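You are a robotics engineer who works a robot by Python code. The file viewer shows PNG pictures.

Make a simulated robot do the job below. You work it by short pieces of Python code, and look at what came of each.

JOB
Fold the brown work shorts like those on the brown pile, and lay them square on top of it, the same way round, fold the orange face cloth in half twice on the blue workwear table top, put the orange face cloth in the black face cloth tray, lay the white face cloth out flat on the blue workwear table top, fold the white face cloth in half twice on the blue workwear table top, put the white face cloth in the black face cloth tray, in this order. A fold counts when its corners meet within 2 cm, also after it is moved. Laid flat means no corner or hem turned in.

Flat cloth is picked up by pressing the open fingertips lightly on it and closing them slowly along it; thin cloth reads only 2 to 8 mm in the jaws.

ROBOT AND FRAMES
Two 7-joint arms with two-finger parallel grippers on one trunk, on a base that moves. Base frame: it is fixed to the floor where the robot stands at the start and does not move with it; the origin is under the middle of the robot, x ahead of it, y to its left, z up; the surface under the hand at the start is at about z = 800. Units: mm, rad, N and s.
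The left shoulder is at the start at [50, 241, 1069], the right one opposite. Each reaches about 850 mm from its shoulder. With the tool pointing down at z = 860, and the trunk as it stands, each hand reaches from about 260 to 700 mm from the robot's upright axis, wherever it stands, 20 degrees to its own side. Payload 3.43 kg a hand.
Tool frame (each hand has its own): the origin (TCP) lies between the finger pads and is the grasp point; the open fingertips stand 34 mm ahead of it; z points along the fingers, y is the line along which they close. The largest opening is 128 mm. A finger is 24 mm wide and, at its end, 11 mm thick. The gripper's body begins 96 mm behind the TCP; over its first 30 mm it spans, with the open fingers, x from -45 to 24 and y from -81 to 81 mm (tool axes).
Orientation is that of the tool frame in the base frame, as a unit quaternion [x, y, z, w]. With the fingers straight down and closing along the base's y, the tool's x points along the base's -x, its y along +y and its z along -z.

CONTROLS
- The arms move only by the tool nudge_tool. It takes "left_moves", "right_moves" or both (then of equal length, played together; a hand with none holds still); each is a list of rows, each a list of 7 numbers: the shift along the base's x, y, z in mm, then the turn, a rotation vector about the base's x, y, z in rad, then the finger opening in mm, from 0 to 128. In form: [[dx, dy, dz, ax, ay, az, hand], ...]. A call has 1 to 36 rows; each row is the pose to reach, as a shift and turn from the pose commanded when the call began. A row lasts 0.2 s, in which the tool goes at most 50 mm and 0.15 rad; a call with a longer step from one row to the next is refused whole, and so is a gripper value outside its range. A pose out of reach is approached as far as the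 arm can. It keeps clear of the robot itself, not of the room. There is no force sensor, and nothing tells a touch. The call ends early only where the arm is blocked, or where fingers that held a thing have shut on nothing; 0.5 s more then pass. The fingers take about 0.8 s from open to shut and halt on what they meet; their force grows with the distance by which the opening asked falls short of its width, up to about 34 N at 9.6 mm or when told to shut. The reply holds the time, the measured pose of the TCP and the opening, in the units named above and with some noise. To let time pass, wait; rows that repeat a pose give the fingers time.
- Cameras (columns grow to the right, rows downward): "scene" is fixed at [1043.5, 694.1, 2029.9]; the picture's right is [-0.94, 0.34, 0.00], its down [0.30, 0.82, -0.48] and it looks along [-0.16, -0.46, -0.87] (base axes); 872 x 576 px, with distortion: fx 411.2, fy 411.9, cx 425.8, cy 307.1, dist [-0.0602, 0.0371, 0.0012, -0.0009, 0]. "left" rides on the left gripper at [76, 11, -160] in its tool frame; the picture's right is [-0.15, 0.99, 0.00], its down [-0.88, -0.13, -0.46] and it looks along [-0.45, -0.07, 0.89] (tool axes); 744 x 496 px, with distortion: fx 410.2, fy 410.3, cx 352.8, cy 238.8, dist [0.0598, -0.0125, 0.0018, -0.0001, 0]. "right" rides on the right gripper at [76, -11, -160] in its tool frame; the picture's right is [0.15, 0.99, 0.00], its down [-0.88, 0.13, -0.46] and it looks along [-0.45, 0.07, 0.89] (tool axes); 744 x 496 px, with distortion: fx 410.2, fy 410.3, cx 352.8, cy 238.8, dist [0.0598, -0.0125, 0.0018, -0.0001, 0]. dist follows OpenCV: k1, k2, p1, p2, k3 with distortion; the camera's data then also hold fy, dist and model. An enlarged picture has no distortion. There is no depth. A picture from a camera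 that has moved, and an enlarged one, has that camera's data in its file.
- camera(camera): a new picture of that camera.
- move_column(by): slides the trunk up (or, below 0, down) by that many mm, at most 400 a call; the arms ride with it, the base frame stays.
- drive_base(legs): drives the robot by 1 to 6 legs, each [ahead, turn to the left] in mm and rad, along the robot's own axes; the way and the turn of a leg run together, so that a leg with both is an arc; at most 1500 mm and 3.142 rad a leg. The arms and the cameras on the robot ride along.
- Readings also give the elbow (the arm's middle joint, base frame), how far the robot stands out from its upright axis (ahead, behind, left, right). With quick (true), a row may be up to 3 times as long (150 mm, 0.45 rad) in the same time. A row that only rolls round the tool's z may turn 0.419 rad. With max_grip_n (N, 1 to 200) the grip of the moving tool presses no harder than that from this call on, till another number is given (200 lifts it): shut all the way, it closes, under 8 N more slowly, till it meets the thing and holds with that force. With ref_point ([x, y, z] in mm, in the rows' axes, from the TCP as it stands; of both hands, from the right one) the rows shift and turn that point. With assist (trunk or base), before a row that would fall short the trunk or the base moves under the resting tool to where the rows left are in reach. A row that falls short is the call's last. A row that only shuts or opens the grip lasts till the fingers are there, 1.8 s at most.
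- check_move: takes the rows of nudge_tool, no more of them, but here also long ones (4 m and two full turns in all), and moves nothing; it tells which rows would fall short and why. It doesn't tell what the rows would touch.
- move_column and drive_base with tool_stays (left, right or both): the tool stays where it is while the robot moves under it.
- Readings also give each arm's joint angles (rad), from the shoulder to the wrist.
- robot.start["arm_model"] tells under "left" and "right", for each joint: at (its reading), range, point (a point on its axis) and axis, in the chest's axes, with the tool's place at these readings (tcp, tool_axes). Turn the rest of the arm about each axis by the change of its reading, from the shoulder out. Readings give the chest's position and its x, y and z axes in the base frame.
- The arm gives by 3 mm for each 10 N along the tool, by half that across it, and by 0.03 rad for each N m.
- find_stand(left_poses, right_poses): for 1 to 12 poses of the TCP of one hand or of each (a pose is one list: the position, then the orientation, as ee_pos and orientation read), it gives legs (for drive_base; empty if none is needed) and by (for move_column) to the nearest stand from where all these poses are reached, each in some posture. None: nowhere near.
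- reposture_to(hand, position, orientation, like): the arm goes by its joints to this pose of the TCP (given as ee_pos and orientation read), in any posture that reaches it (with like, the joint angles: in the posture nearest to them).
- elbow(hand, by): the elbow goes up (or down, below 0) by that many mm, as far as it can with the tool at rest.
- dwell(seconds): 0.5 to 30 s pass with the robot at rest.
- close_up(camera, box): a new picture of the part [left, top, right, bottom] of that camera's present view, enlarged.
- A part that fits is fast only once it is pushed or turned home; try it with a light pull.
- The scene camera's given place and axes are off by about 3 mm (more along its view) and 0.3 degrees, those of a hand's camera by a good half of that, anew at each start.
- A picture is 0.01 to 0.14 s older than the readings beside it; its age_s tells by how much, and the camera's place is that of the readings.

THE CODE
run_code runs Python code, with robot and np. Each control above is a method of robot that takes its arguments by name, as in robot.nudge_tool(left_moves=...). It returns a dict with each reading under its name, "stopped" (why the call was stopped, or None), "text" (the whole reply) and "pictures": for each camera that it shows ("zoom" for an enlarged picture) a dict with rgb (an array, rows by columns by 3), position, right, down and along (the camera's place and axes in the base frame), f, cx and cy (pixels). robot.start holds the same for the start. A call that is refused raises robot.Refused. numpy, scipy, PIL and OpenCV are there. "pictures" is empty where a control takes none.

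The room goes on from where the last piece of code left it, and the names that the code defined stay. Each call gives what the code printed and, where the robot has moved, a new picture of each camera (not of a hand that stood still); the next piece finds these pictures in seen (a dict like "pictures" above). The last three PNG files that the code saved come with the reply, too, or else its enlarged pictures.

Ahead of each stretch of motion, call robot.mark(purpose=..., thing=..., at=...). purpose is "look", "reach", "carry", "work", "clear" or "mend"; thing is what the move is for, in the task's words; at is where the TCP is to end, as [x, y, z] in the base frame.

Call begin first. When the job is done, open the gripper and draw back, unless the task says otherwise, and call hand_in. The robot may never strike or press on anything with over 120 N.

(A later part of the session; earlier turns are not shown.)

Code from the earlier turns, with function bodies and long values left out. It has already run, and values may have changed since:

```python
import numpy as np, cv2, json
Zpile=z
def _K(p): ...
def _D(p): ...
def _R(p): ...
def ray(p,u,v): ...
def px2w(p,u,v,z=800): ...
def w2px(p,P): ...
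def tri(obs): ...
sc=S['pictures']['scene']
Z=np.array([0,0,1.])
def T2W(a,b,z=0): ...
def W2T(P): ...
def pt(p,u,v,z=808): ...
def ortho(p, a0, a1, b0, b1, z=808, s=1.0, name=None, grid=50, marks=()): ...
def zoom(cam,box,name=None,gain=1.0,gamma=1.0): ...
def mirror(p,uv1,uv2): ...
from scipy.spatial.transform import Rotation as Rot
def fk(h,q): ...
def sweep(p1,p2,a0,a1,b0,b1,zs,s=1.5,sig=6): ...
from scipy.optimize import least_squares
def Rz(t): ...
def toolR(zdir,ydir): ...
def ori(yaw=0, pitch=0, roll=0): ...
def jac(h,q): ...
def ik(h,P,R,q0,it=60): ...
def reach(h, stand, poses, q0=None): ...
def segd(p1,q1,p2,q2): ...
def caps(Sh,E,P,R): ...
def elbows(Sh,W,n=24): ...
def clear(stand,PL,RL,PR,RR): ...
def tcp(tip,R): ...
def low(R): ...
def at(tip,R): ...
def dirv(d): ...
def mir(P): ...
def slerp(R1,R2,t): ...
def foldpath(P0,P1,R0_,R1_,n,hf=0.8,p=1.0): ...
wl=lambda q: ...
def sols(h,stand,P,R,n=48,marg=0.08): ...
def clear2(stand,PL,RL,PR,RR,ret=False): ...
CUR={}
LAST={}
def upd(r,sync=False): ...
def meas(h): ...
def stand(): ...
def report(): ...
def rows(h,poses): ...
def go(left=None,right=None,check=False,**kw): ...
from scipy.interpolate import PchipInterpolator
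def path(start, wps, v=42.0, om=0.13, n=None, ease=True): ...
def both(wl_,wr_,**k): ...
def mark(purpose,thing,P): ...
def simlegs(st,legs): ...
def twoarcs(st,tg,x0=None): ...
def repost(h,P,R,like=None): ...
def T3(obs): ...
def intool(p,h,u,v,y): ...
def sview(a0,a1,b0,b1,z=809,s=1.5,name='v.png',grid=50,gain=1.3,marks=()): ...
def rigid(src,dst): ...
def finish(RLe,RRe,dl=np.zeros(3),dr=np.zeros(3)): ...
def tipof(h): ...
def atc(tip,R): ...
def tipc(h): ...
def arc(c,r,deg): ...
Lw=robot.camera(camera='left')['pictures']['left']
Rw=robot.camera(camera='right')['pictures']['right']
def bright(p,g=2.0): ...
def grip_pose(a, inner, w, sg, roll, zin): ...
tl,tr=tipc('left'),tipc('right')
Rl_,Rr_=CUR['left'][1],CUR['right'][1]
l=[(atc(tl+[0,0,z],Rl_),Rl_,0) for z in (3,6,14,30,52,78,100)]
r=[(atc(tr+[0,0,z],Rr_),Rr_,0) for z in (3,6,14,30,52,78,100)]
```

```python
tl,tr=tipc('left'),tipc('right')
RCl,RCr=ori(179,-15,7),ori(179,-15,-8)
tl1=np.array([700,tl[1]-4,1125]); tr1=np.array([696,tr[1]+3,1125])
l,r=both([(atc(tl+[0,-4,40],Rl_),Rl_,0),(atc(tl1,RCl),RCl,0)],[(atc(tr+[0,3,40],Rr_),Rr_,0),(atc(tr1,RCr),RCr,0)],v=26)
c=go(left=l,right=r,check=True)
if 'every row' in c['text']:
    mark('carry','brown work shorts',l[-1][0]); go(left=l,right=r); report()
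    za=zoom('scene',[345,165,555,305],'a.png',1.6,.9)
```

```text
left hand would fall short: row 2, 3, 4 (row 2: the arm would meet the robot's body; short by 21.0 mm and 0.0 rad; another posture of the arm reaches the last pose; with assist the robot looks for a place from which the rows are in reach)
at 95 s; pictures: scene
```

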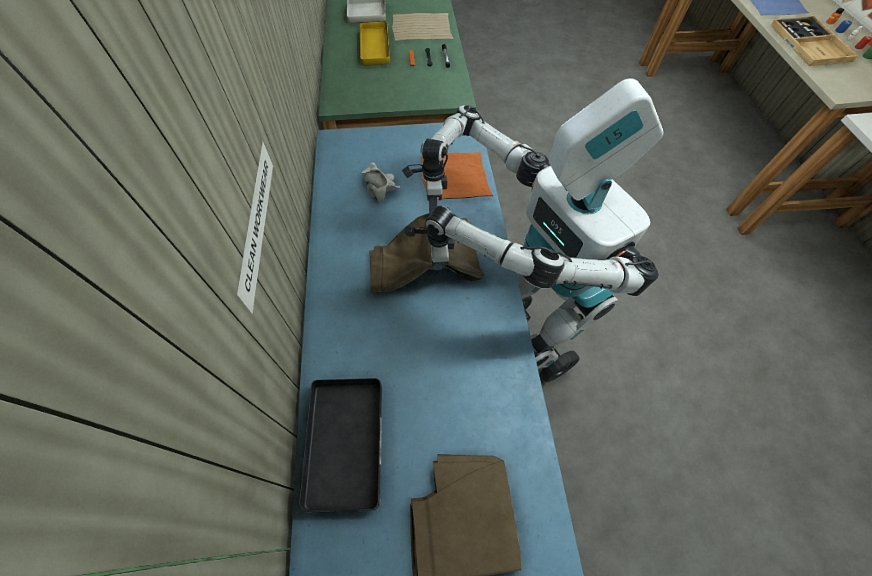

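```python
tl,tr=tipc('left'),tipc('right'); C0=(tl+tr)/2; D0=np.linalg.norm((tl-tr)[:2])-7
psi0=np.degrees(np.arctan2(-(tl-tr)[0],(tl-tr)[1])); print(C0,D0,psi0)
RigL=Rz(np.radians(-psi0))@CUR['left'][1]; RigR=Rz(np.radians(-psi0))@CUR['right'][1]
def rig(C,psi,p,w=0,D=None):
    M=Rz(np.radians(psi))@Rot.from_rotvec([0,-np.radians(p),0]).as_matrix(); e=Rz(np.radians(psi))@[0,(D or D0)/2,0]; C=np.array(C,float)
    return (atc(C+e,M@RigL),M@RigL,w),(atc(C-e,M@RigR),M@RigR,w)
def rigpath(keys,v=26,n=None):
    # keys: (C,psi,p); first is the present one
    K=np.array([np.r_[k[0],k[1],k[2]] for k in keys],float); d=np.linalg.norm(np.diff(K*[1,1,1,4,4],axis=0),axis=1); s=np.r_[0,np.cumsum(d)]
    f=PchipInterpolator(s,K); N=n or int(np.ceil(s[-1]/v)); t=np.arange(1,N+1)/N; u=.6*t+.4*t*t*(3-2*t)
    ks=f(u*s[-1]); pp=[rig(k[:3],k[3],k[4]) for k in ks]; return [p[0] for p in pp],[p[1] for p in pp]
st=stand(); Cc=np.array([st[0],st[1],0])+dirv(st[2])*520+Z*1130
l,r=rigpath([(C0,psi0,0),(C0+[-5,12,70],psi0+1,10),([718,130,1070],4,22),(Cc,st[2],35)],v=28)
c=go(left=l,right=r,check=True); print(len(l),Cc)
if 'every row' in c['text']:
    mark('carry','brown work shorts',l[-1][0]); go(left=l,right=r); report()
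    za=zoom('scene',[365,225,575,365],'a.png',1.6,.9)
```

```text
[726.5         71.25       904.17353529] 202.559657377082 -1.3671814945431437
every row is in reach
16 [ 716.56288743  342.43862295 1130.        ]
stopped: None | stand [ 244.9  123.6   24.9 1067.7] t 99.1
left tip [ 665.6  430.2 1122.4] err [ 0.5  0.1 -0.7] rot [-0.005  0.006 -0.003] w 5.2 q [ 2.43  0.57 -1.76  1.67 -1.3   1.4   1.08]
right tip [ 749.8  247.2 1122.6] err [-0.5  0.8 -0.5] rot [-0.001 -0.003 -0.001] w 4.8 q [ 2.14  0.56 -1.37  1.67 -1.52  1.63  1.1 ]
at 99 s; pictures: scene, right, left, a.png
```

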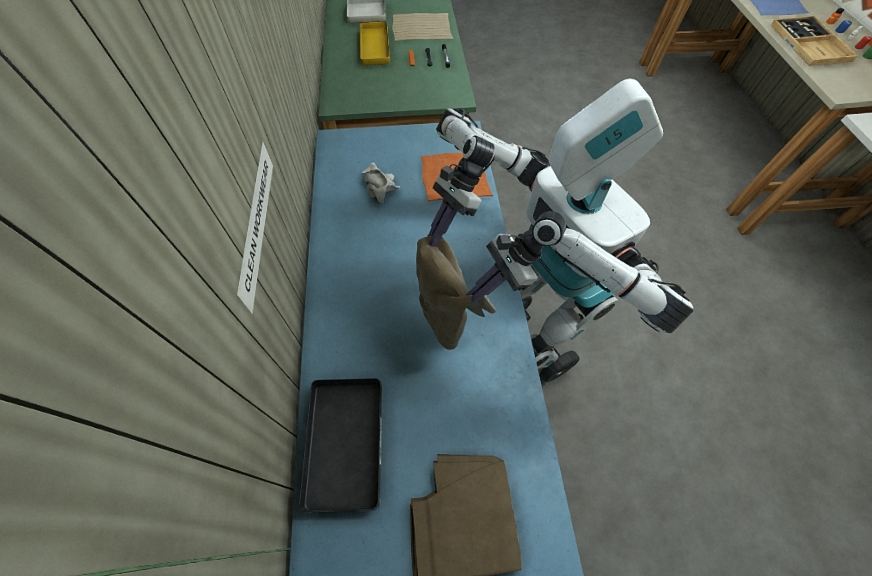

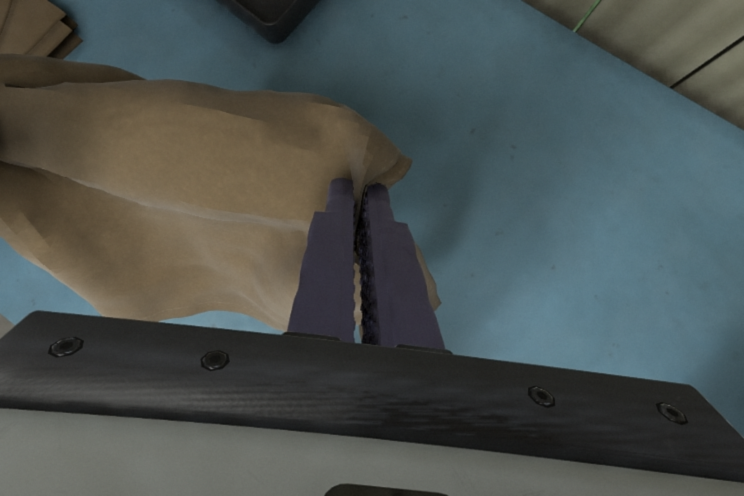

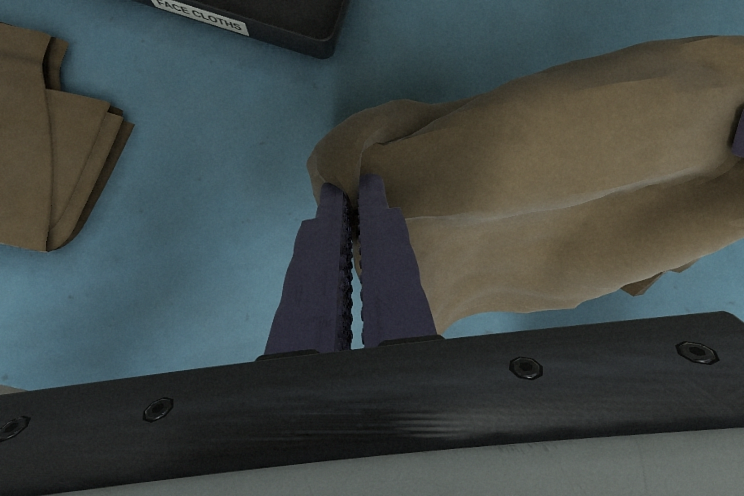

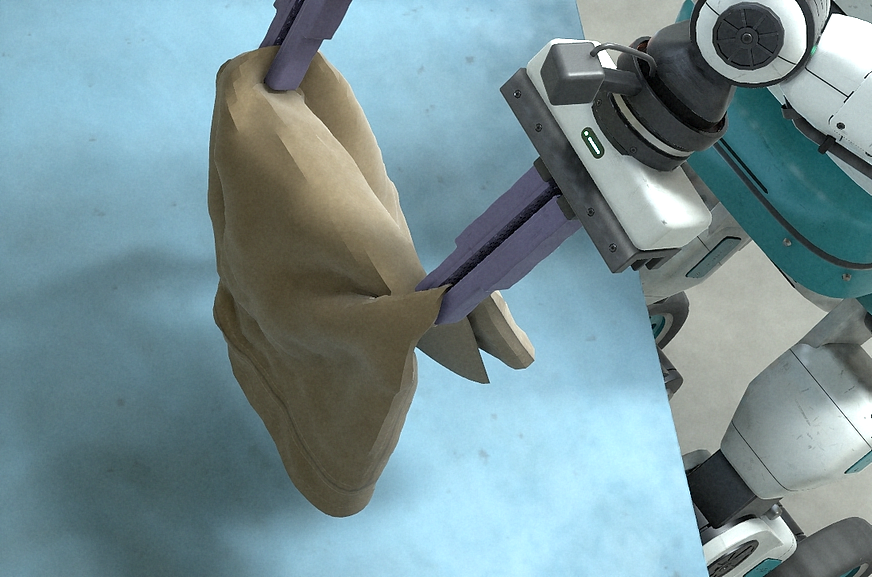

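```python
Lh=seen['left']; zl=zoom('left',[0,10,190,270],'a.png',2.0,.85)
zp=zoom('scene',[400,445,520,525],'b.png',1.8,0.8)
```

```text
at 103 s; pictures: a.png, b.png
```

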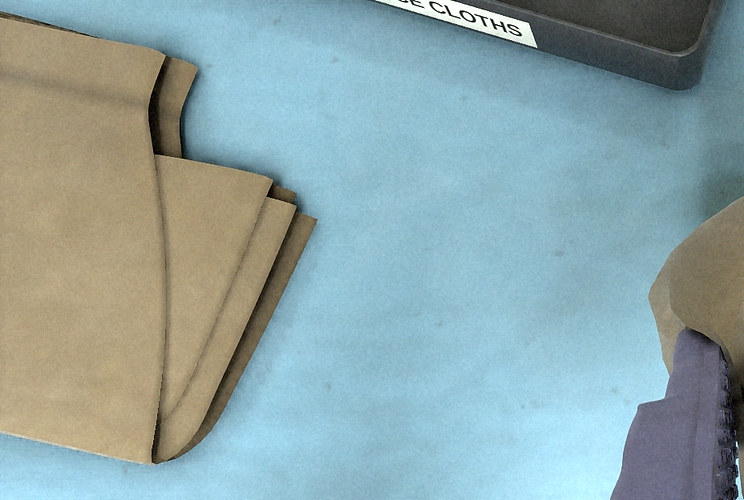

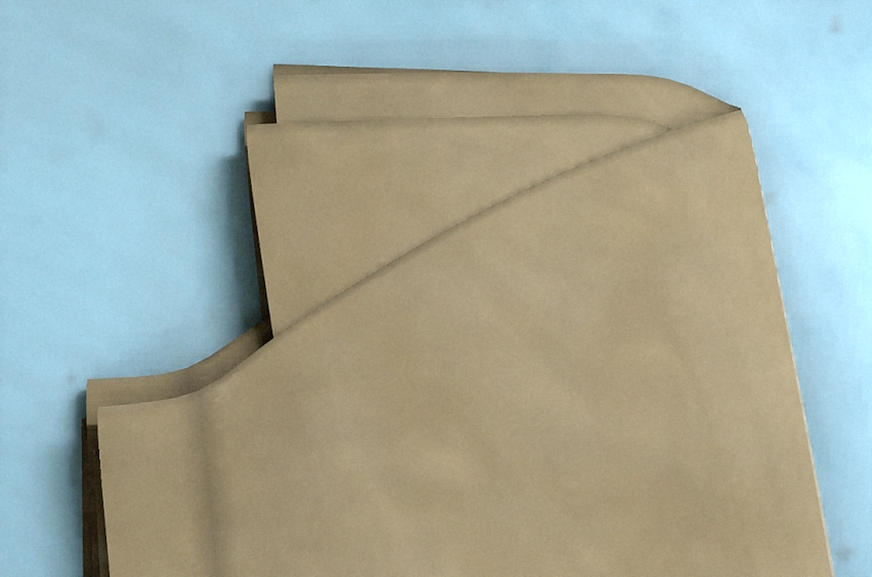

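```python
for n,a,b in [('top waist',(165,54),(98,407)),('2nd waist',(197,65),(87,379)),('top upper leg',(272,179),(245,125)),('top lower leg',(296,205),(275,72)),('low upper leg',(296,193),(245,112)),('low lower leg',(317,218),(273,64)),('fold corner',(154,463),(741,108))]:
    print(n,T3([(zl,*a),(zp,*b)]))
print('tray corner',T3([(Lh,331,42),(seen['right'],283,28)]))
ortho(Zpile,550,950,700,1100,z=828,s=2.4,name='pile_top.png')
```

```text
top waist (array([856.3, 865.8, 829.9]), array([1.2, 1.2]))
2nd waist (array([860.4, 854.8, 815.7]), array([0.9, 0.9]))
top upper leg (array([791.4, 770.4, 828.1]), array([1.5, 1.5]))
top lower leg (array([778.2, 751. , 826.3]), array([0.8, 0.8]))
low upper leg (array([790.9, 763. , 811.8]), array([1., 1.]))
low lower leg (array([778. , 745.2, 809.7]), array([0.8, 0.8]))
fold corner (array([595.7, 780.1, 827.9]), array([1.1, 1.1]))
tray corner (array([956.9, 529.1, 808. ]), array([0.6, 0.6]))
at 103 s; pictures: pile_top.png
```

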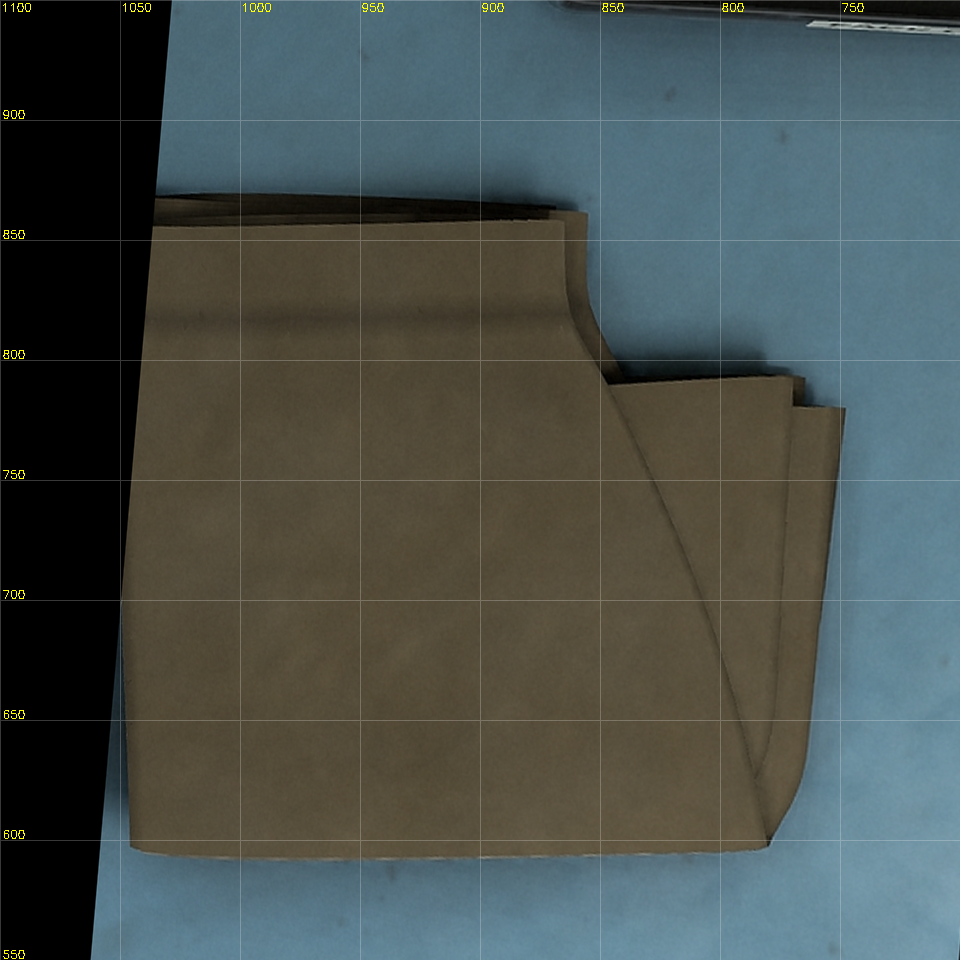

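```python
st=stand(); TG=np.array([85,916,0.])
def f(x):
    return simlegs(st,[(-200,np.radians(70)),(x[0],x[1]),(300,np.radians(-95)-x[1]+np.radians(25-st[2]))])[-1,:2]-TG[:2]
x=least_squares(f,[700,0.2]).x; legs=[[-200.,float(np.radians(70))],[float(x[0]),float(x[1])],[300.,float(np.radians(-95)-x[1])]]
tr_=simlegs(st,legs); print(legs,tr_[9::10].round(0)); hands=tr_[:,:2]+560*np.c_[np.cos(np.radians(tr_[:,2])),np.sin(np.radians(tr_[:,2]))]; print(hands.max(0))
print('other tables feet',pt(sc,735,213,0),pt(sc,745,230,0),pt(sc,838,222,0))
mark('carry','brown work shorts',[650,916,1130])
upd(robot.drive_base(legs=[legs[0],[legs[1][0]*.6,legs[1][1]*.6]]),True); report()
```

```text
[[-200.0, 1.2217304763960306], [772.6773995128493, 0.3566822585248198], [300.0, -2.014745047919433]] [[172.  57.  60.]
 [151. -39.  95.]
 [ 84. 341. 105.]
 [-50. 703. 115.]
 [-41. 847.  58.]
 [ 85. 916.  -0.]]
[ 728.56556928 1346.32242244]
other tables feet [-1380.9  -721.7    -0. ] [-1379.8  -576.8     0. ] [-2015.8  -590.6     0. ]
stopped: None | stand [  65.   413.2  106.2 1067.7] t 109.5
left tip [-178.6  876.9 1122.4] err [0. 0. 0.] rot [0. 0. 0.] w 5.0 q [ 2.43  0.56 -1.76  1.67 -1.3   1.4   1.08]
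right tip [  14.6  934.  1122.4] err [0. 0. 0.] rot [0. 0. 0.] w 4.8 q [ 2.14  0.56 -1.37  1.67 -1.52  1.63  1.1 ]
at 110 s; pictures: scene, right, left
```

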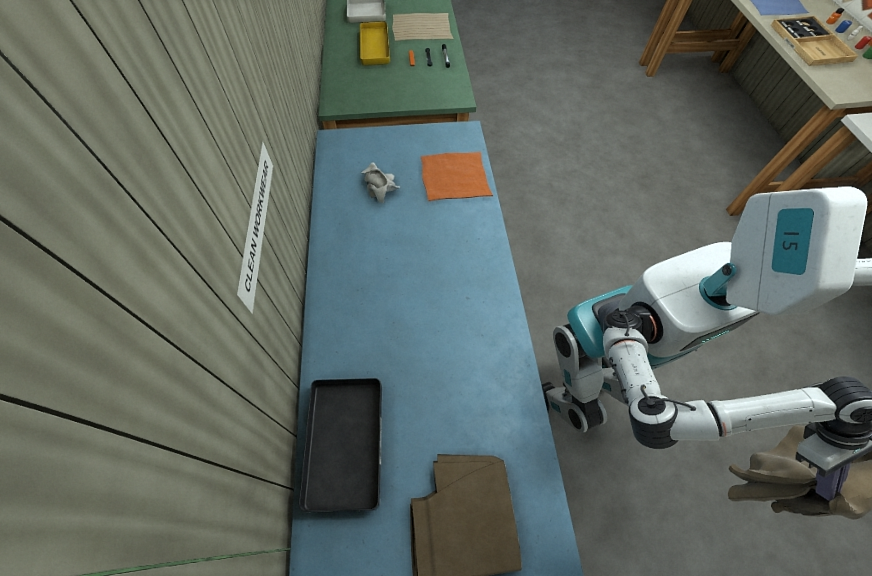

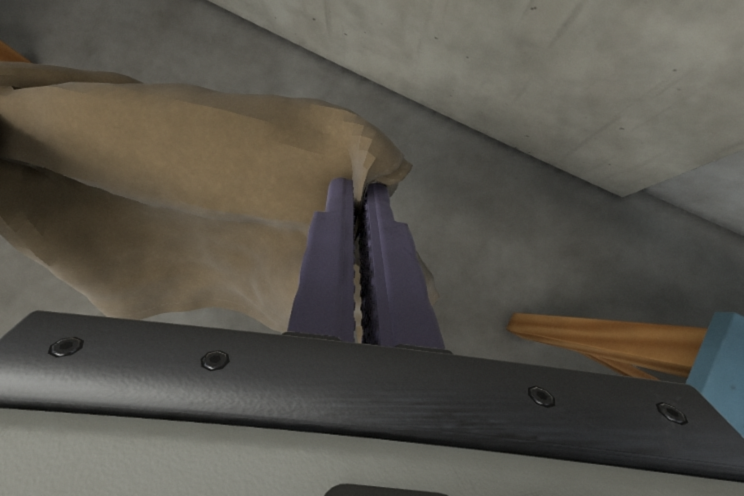

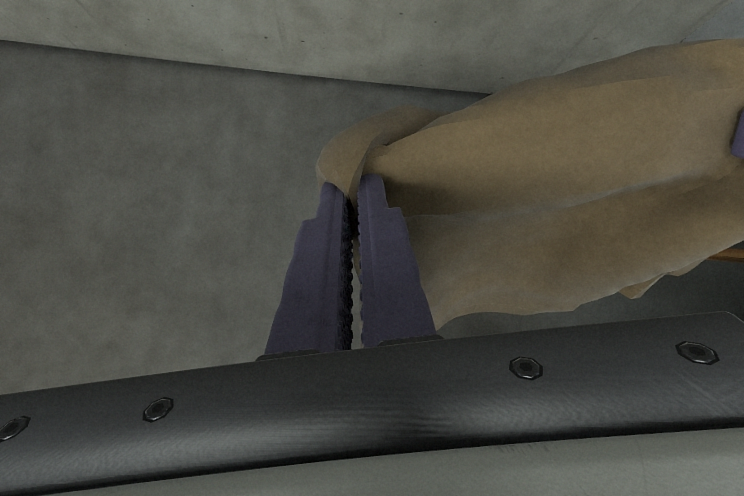

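```python
Lh,Rh=seen['left'],seen['right']
for uv in [(0,39),(250,69),(490,93)]: print(pt(Lh,*uv,0))
for uv in [(207,0),(400,97),(622,196),(744,243),(510,322)]: print(pt(Rh,*uv,0))
print('table corner',pt(Rh,713,313,800), LAST['stands out'])
print('orange thing',pt(Rh,20,55,0),pt(Rh,20,55,800))
```

```text
[-1400.5  1572.3     0. ]
[-581.6 1577.9    0. ]
[ 246.8 1585.8    0. ]
[-945.5 1575.3    0. ]
[-173.3 1572.4    0. ]
[ 613.2 1592.     0. ]
[ 985.5 1619.     0. ]
[ 474.  1062.4   -0. ]
table corner [ 416.4 1090.6  800. ] [530.0, 280.0, 460.0, 460.0]
orange thing [-1402.5  1090.      0. ] [-535.5  976.5  800. ]
at 110 s; pictures: none, as the robot has not moved
```

```python
st=stand()
def f(x): return simlegs(st,[(x[0],x[1]),(260,np.radians(TG[2]-st[2])-x[1])])[-1,:2]-TG[:2]
x=least_squares(f,[300,0.1]).x; legs=[[float(x[0]),float(x[1])],[260.,float(np.radians(TG[2]-st[2])-x[1])]]
tr_=simlegs(st,legs); print(legs,tr_[9::10].round(0))
for fx,fy in [(560,130),(300,460)]:
    t=np.radians(tr_[:,2]); print((tr_[:,1]+fx*np.sin(t)+fy*np.cos(t)).max())
upd(robot.drive_base(legs=legs),True); report()
```

```text
[[337.959106260192, 0.07487811653265698], [260.0, -1.9284177821506352]] [[ 15. 575. 108.]
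 [-41. 734. 110.]
 [-26. 858.  55.]
 [ 85. 916.   0.]]
1400.3620834038904
1447.2899599488937
stopped: None | stand [ 8.1800e+01  9.1430e+02 -1.0000e-01  1.0677e+03] t 119.7
left tip [ 596.3 1019.8 1122.9] err [0. 0. 0.] rot [0. 0. 0.] w 4.8 q [ 2.43  0.56 -1.76  1.67 -1.3   1.4   1.08]
right tip [ 596.9  819.  1122.5] err [0. 0. 0.] rot [0. 0. 0.] w 4.6 q [ 2.14  0.56 -1.37  1.67 -1.53  1.63  1.11]
at 120 s; pictures: scene, right, left
```

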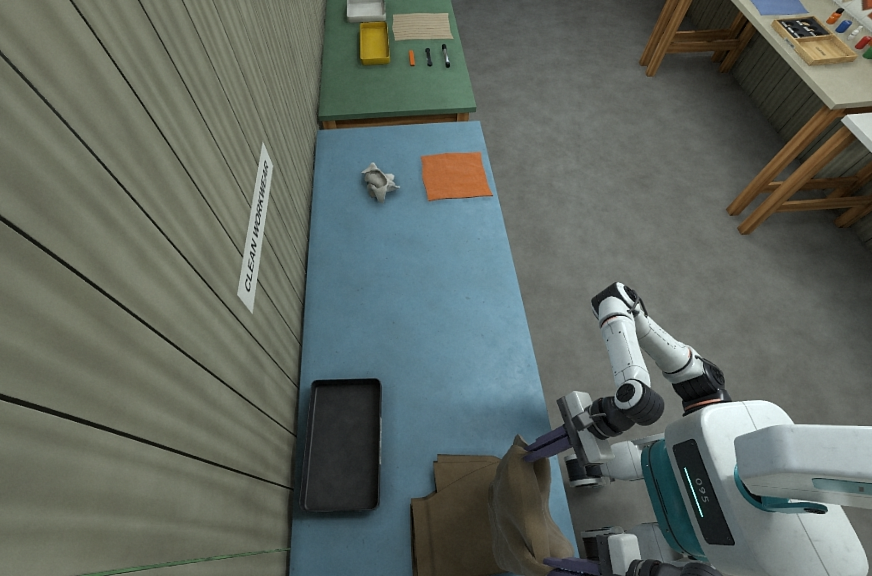

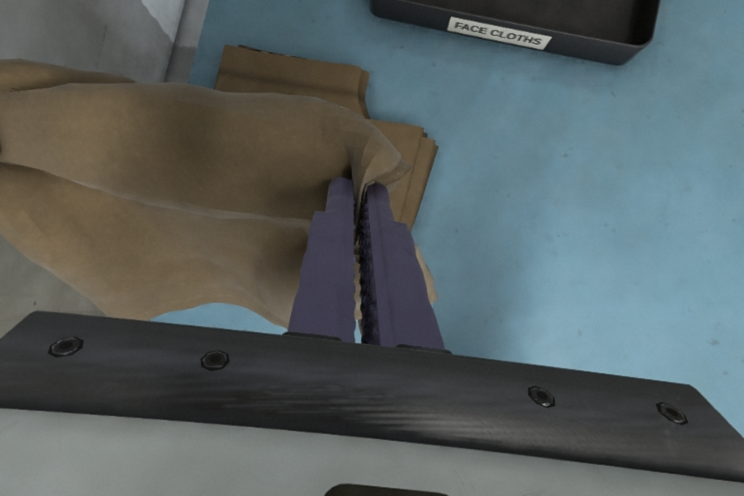

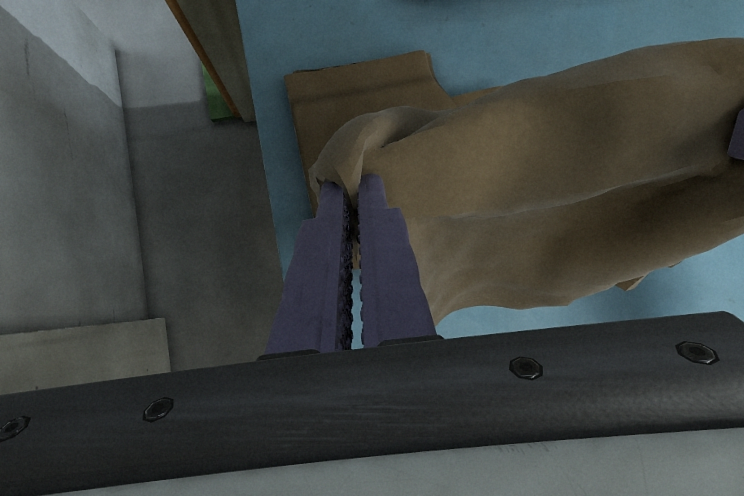

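```python
Lh,Rh=seen['left'],seen['right']
print('pile waist left',T3([(Lh,285,75),(Rh,224,45)]),'waist right',T3([(Lh,421,51),(Rh,361,66)]))
print('hem outer',T3([(Lh,627,291),(Rh,433,303)]), 'hem inner',T3([(Lh,440,334),(Rh,128,319)]))
print(tipc('left'),tipc('right'))
za=zoom('scene',[470,420,620,576],'a.png',1.7,.9)
Cn=(tipc('left')+tipc('right'))/2
l,r=rigpath([(Cn,0,35),([760,916,1135],.5,42),([850,916,1112],.5,48),([770,916,1020],.5,52),([680,916,925],.5,58),([600,916,852],.5,68)],v=30)
go(left=l,right=r,check=True)
```

```text
pile waist left (array([ 858.2, 1056.7,  818.8]), array([2., 2.])) waist right (array([866.9, 869.8, 812.3]), array([0.8, 0.8]))
hem outer (array([542.9, 743.4, 915.5]), array([28.2, 28.2])) hem inner (array([ 516.2,  968.1, 1027.7]), array([4.4, 4.4]))
[ 606.15818835 1019.91786997 1129.76638192] [ 606.7592279   819.03433048 1129.41243481]
left hand would fall short: row 21 (row 21: joint 3, 5 at its end (1 is at the shoulder); short by 10.0 mm and 0.017 rad; another posture of the arm reaches the last pose; with assist the robot looks for a place from which the rows are in reach)
right hand would fall short: row 20, 21 (row 20: joint 3, 5 at its end (1 is at the shoulder); short by 12.0 mm and 0.017 rad; another posture of the arm reaches the last pose; with assist the robot looks for a place from which the rows are in reach)
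at 122 s; pictures: scene, a.png
```

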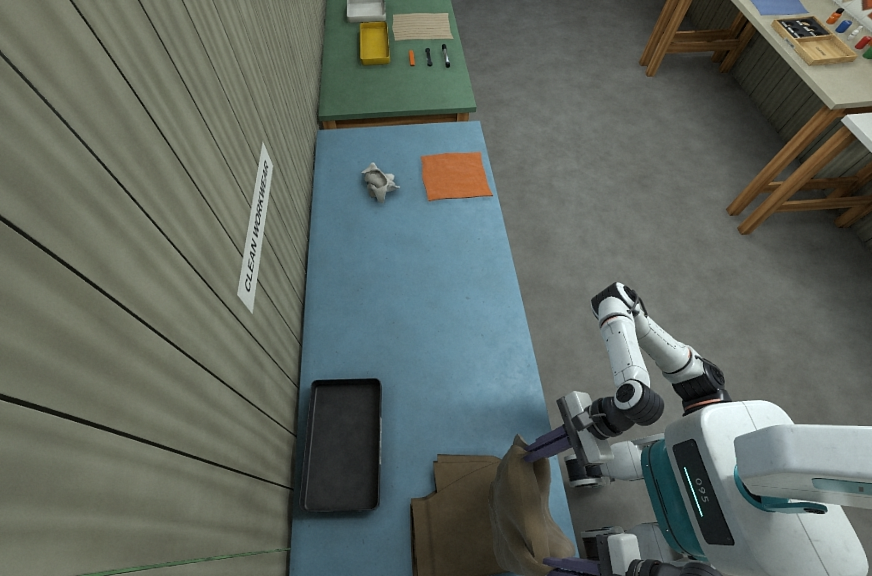

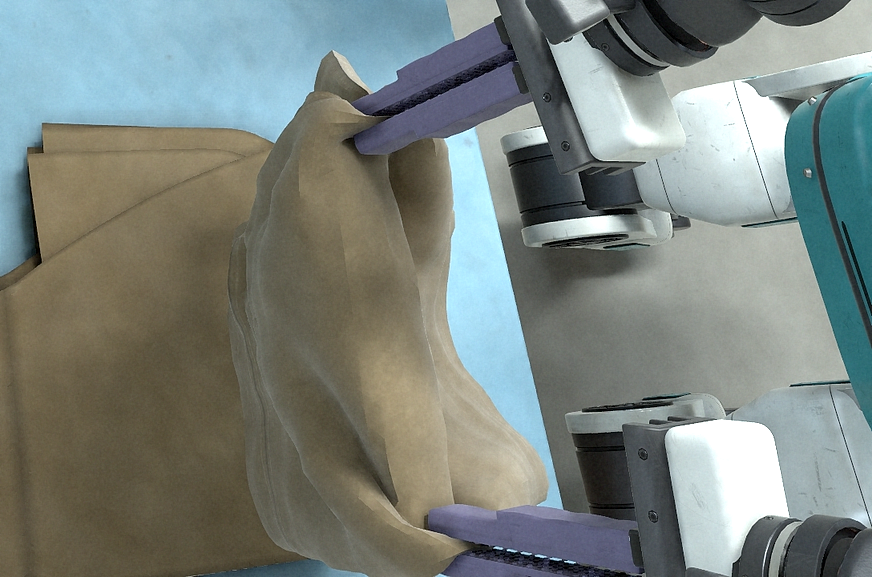

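```python
for pe in (60,55,50):
    keys=[(Cn,0,35),([770,917,1140],.5,44),([858,917,1105],.5,48),([862,917,1050],.5,48),([815,917,1022],.5,49),([735,917,972],.5,50),([655,917,908],.5,(50+pe)/2),([603,917,853],.5,pe)]
    l,r=rigpath(keys,v=30); print(pe,len(l)); go(left=l,right=r,check=True)
```

```text
60 22
every row is in reach
55 22
every row is in reach
50 22
every row is in reach
at 122 s; pictures: scene
```

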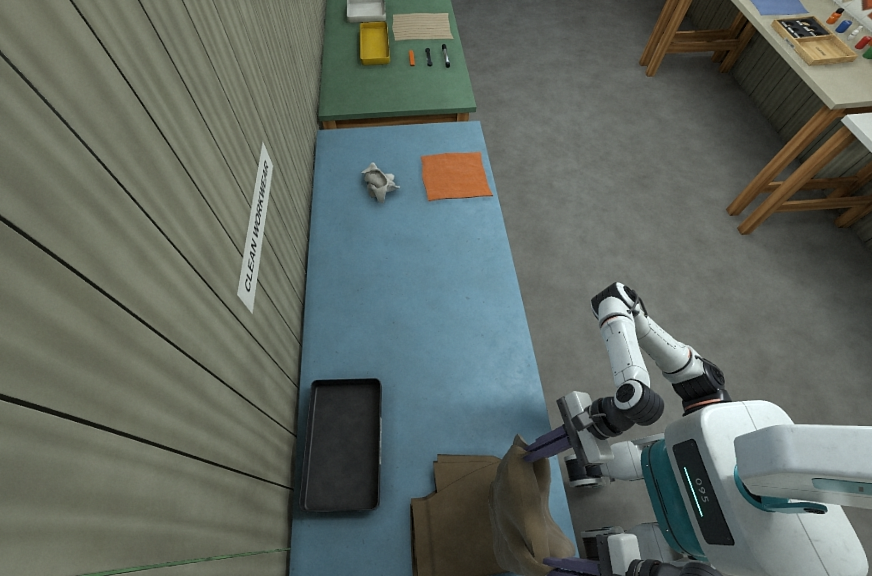

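```python
keys=[(Cn,0,35),([770,917,1140],.5,44),([858,917,1105],.5,48),([862,917,1050],.5,48),([815,917,1022],.5,49),([745,917,978],.5,50)]
l,r=rigpath(keys,v=24)
mark('carry','brown work shorts',atc([603,917,853],ori(180,-60))); go(left=l,right=r,max_grip_n=26); report()
za=zoom('scene',[380,420,600,576],'a.png',1.7,.9)
```

```text
stopped: None | stand [ 8.1900e+01  9.1440e+02 -1.0000e-01  1.0676e+03] t 126.8
left tip [ 736.  1018.   968.4] err [-0.4 -0.2 -0.4] rot [-0.005  0.003  0.002] w 4.4 q [ 2.12  0.52 -2.03  1.72 -1.97  0.92  1.4 ]
right tip [737.6 816.  968.3] err [-0.6  0.4 -0.5] rot [0.003 0.    0.006] w 4.4 q [ 1.79  0.61 -1.6   1.72 -2.12  1.14  1.18]
at 127 s; pictures: scene, right, left, a.png
```

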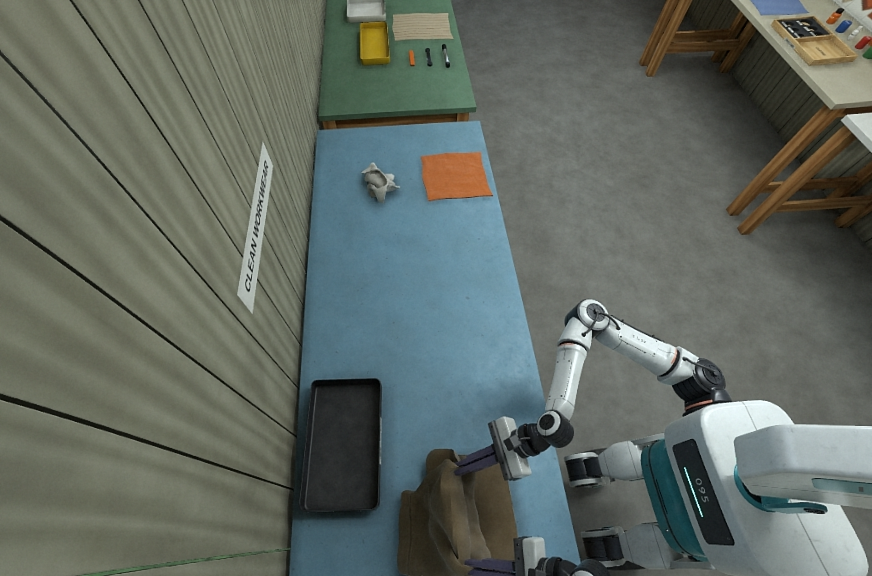

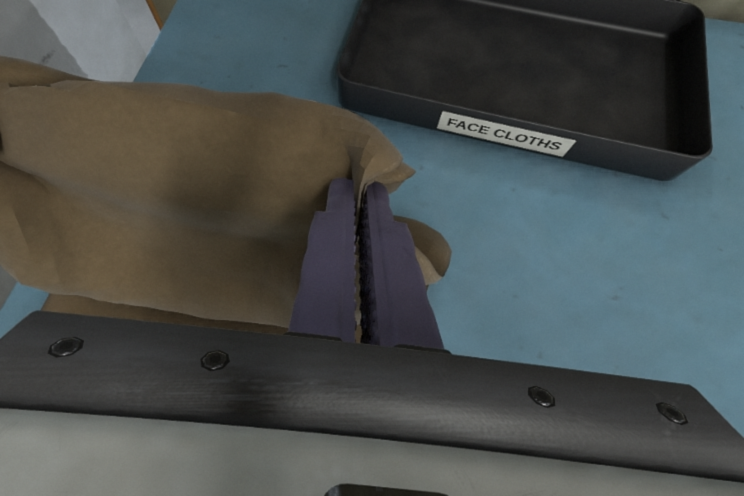

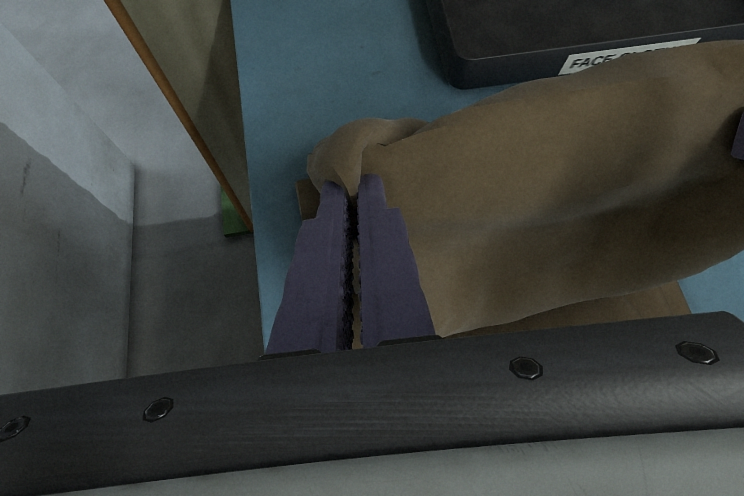

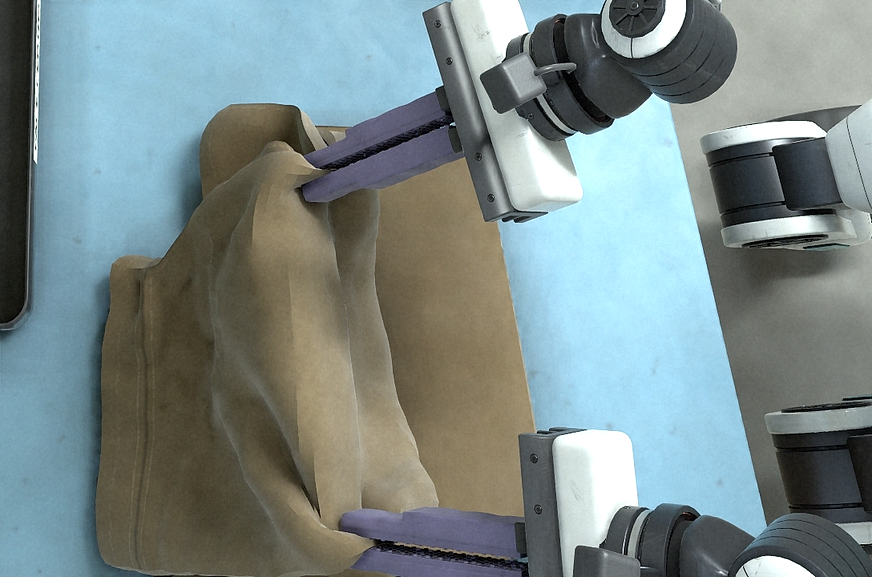

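```python
za=zoom('scene',[415,435,495,490],'a.png',1.7,.9)
zr=zoom('right',[370,140,500,320],'b.png',2.0,.9)
```

```text
at 127 s; pictures: a.png, b.png
```

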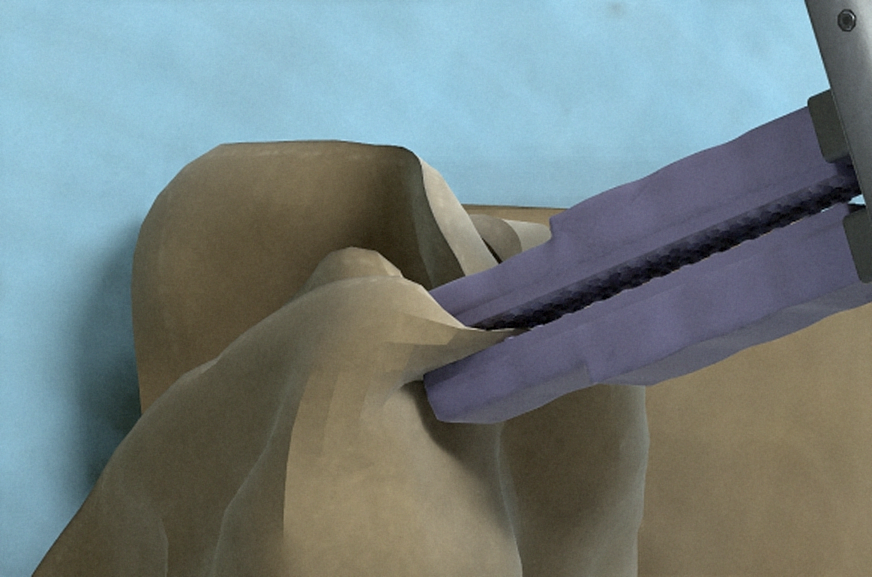

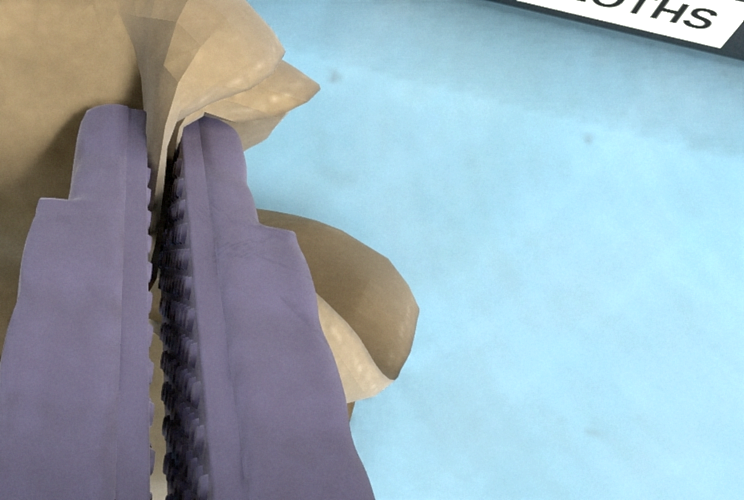

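```python
A_=T3([(za,225,145),(zr,418,308)]); B_=T3([(za,412,152),(zr,395,378)]); print(A_,B_, tipc('right'))
print('light tip',[pt(za,545,228,z) for z in (830,870,910)])
print('hem-ish edge',[pt(za,135,270,z) for z in (830,860)],[pt(zr,330,228,z) for z in (830,860)])
zz=zoom('scene',[422,440,462,470],'a.png',2.4,.8)
```

```text
(array([786.1, 739.1, 851.1]), array([1.4, 1.4])) (array([740.9, 754.1, 909.9]), array([0.6, 0.6])) [745.88382202 815.72402774 978.        ]
light tip [array([701.1, 762.8, 830. ]), array([705.4, 768.7, 870. ]), array([709.6, 774.6, 910. ])]
hem-ish edge [array([812.5, 764.1, 830. ]), array([812.9, 768.5, 860. ])] [array([816.7, 767.7, 830. ]), array([801.2, 770.5, 860. ])]
at 127 s; pictures: a.png
```

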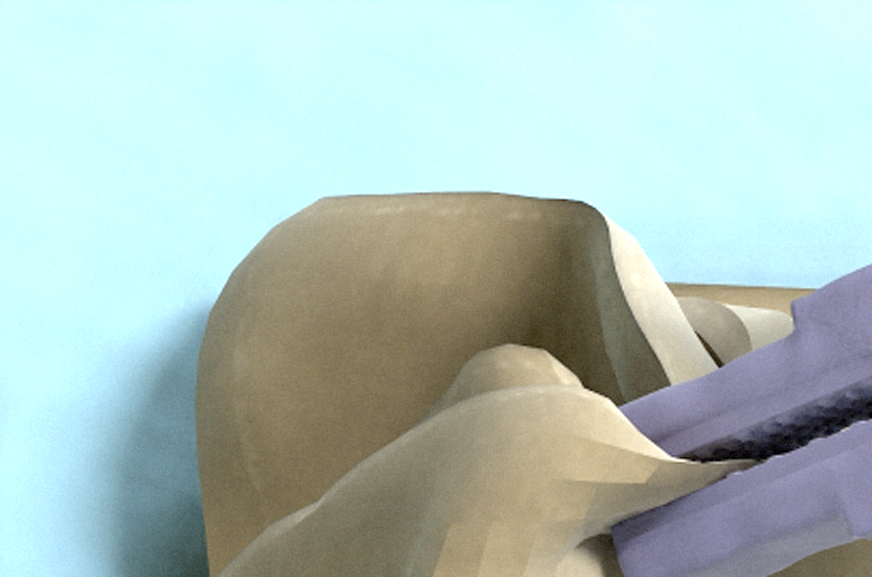

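```python
keys=[([745,917,978],.5,50),([700,917,948],.5,52),([655,917,905],.5,56),([622,917,862],.5,60)]
l,r=rigpath(keys,v=18)
go(left=l,right=r); report()
v1=sview(540,940,690,1090,s=2.4,z=840,gain=1.5)
```

```text
stopped: None | stand [ 8.1900e+01  9.1440e+02 -1.0000e-01  1.0686e+03] t 129.6
left tip [ 614.9 1017.7  852.2] err [-0.2 -0.4  0.5] rot [-0.004  0.003  0.002] w 4.4 q [ 1.89  0.57 -2.18  2.3  -2.77  1.3   2.08]
right tip [616.8 816.5 851.8] err [-0.1  0.9  0.2] rot [ 0.005 -0.002  0.002] w 4.4 q [ 1.51  0.74 -1.79  2.3  -2.86  1.35  1.72]
at 130 s; pictures: scene, right, left, v.png
```

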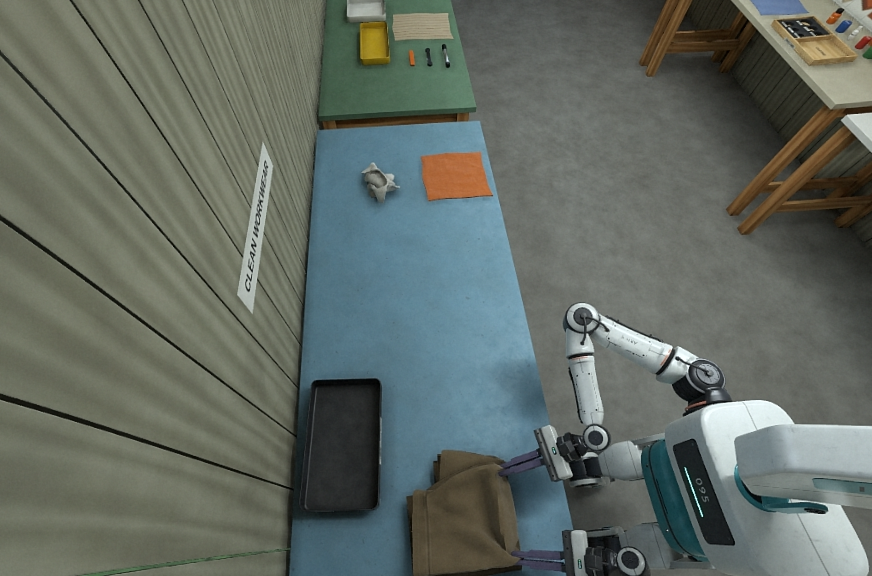

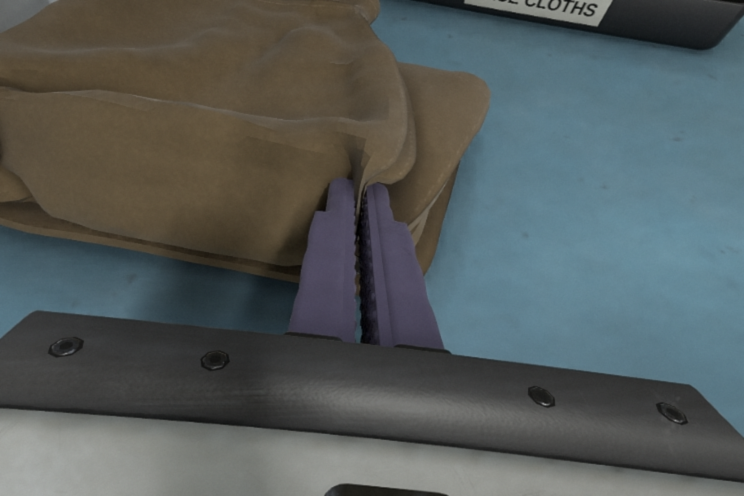

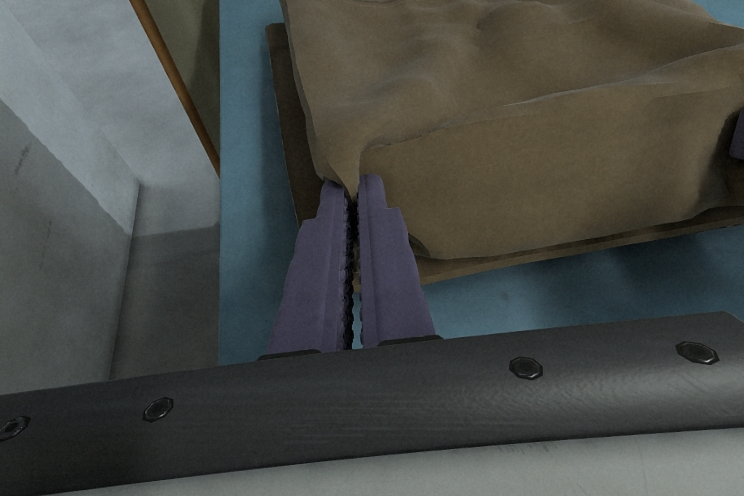

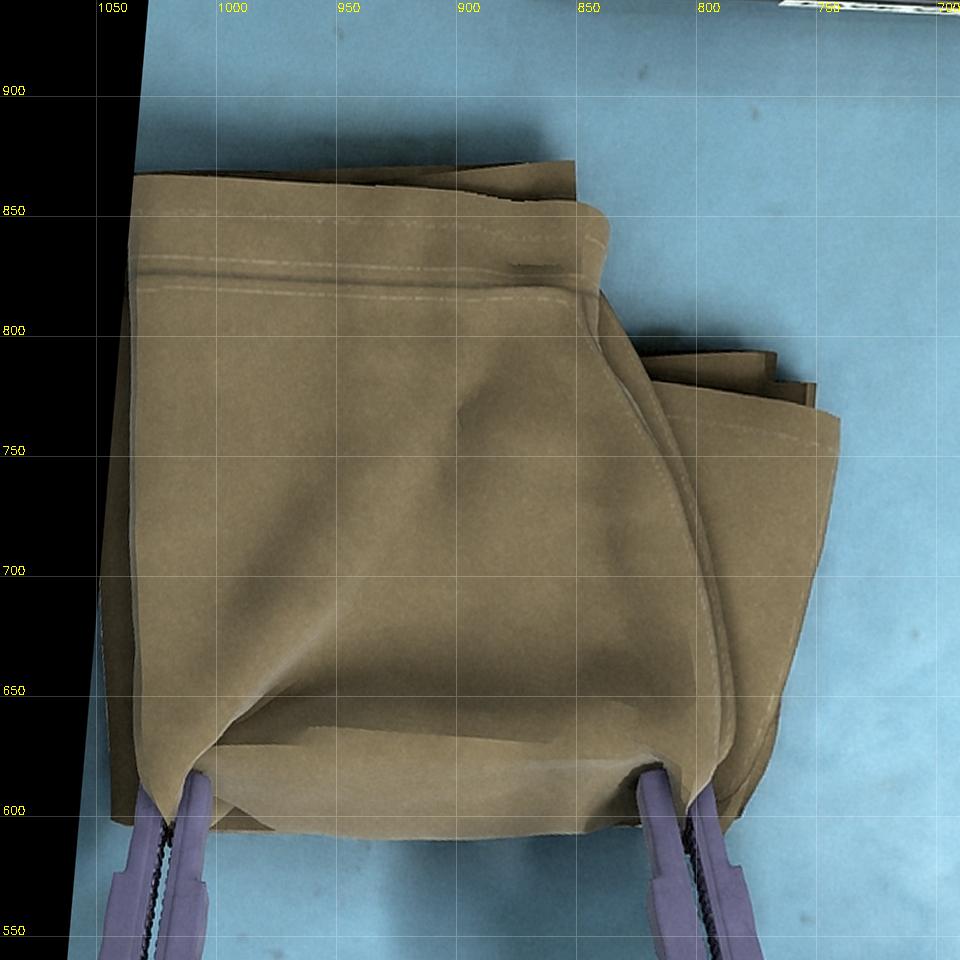

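```python
zr=zoom('right',[370,50,520,290],'b.png',2.0,.9)
za=zoom('scene',[425,440,515,500],'a.png',1.9,.85)
zr2=zoom('right',[380,150,470,270],'c.png',2.0,.9)
```

```text
at 130 s; pictures: b.png, a.png, c.png
```

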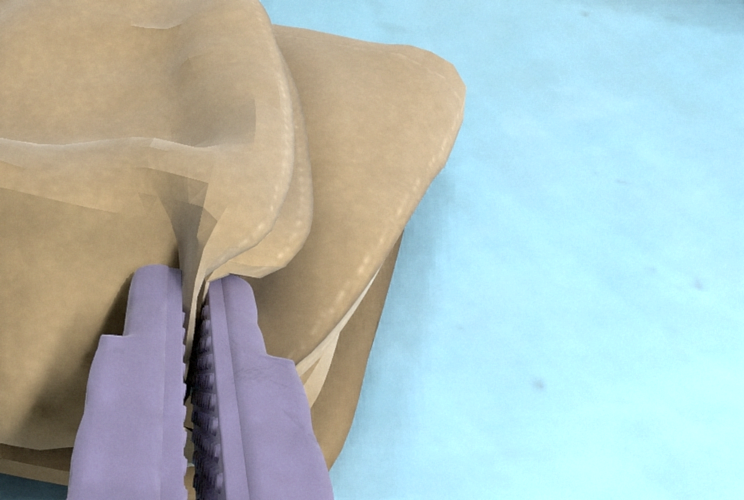

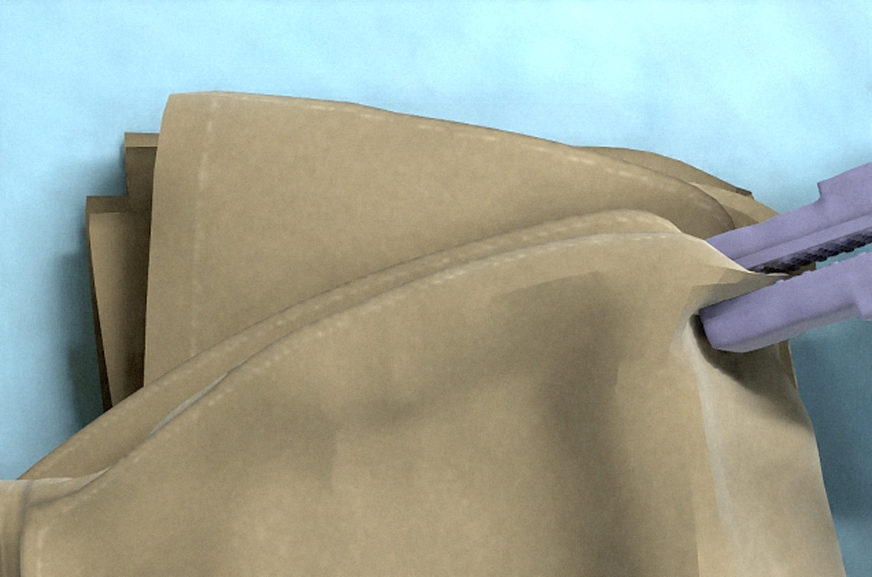

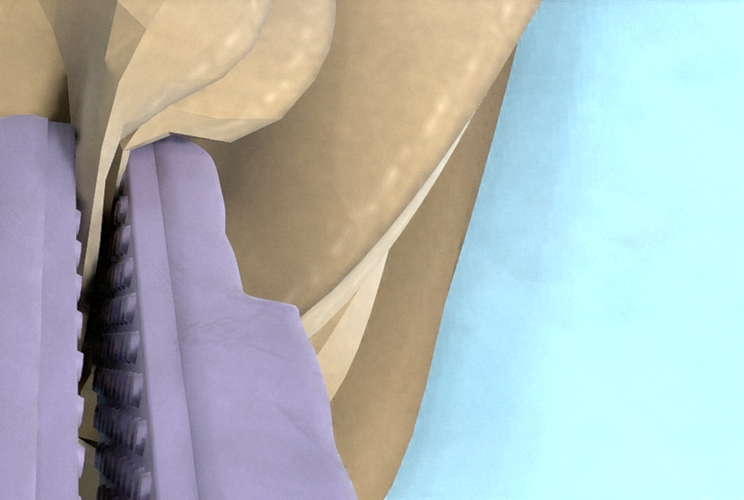

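```python
def onpoly(p1,uv,p2,poly,zs=np.arange(810,920,.5)):
    poly=np.array(poly,float); dense=np.vstack([np.linspace(a,b,40) for a,b in zip(poly,poly[1:])]); best=[]
    for z in zs:
        q=w2px(p2,px2w(p1,*uv,z))[0]; best.append(np.linalg.norm(dense-q,axis=1).min())
    i=int(np.argmin(best)); return pt(p1,*uv,zs[i]),round(best[i],1)
poly=[(465,92),(463,120),(447,160),(420,205),(380,270),(335,325),(300,365)]
for uv in [(215,92),(350,102),(480,125),(580,152),(690,185)]: print(onpoly(za,uv,zr,poly))
poly=[(272,25),(340,37),(410,45),(435,55),(455,70),(465,92)]
for uv in [(170,95),(160,135),(150,200),(145,300),(143,380)]: print('hem',onpoly(za,uv,zr,poly))
```

```text
(array([751.7, 739.6, 833.5]), np.float64(9.0))
(array([714.7, 750.3, 861. ]), np.float64(1.6))
(array([678.2, 760.1, 863. ]), np.float64(0.4))
(array([650.3, 769.6, 861. ]), np.float64(0.4))
(array([620.9, 781.8, 865.5]), np.float64(0.2))
hem (array([765.2, 739.5, 835. ]), np.float64(9.4))
hem (array([769.7, 751.6, 841.5]), np.float64(0.1))
hem (array([774.5, 769.5, 842.5]), np.float64(0.4))
hem (array([778.5, 796. , 838.5]), np.float64(0.9))
hem (array([781.2, 817.1, 836.5]), np.float64(7.5))
at 130 s; pictures: none, as the robot has not moved
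```

```python
keys=[([622,917,862],.5,60),([660,926,912],.5,56),([705,936,955],.5,52),([748,942,990],.5,50)]
l,r=rigpath(keys,v=26)
mark('mend','brown work shorts',l[-1][0]); go(left=l,right=r); report()
za=zoom('scene',[420,435,510,505],'a.png',1.9,.85)
```

```text
stopped: None | stand [ 8.1800e+01  9.1430e+02 -1.0000e-01  1.0675e+03] t 132.2
left tip [ 739.4 1042.   981. ] err [ 0.  -1.1  0.2] rot [-0.002  0.003 -0.003] w 4.4 q [ 2.16  0.57 -2.06  1.72 -1.92  0.89  1.31]
right tip [740.9 840.7 981. ] err [-0.3  0.1  0.2] rot [-0.003 -0.001  0.005] w 4.4 q [ 1.8   0.53 -1.58  1.67 -2.11  1.17  1.18]
at 132 s; pictures: scene, right, left, a.png
```

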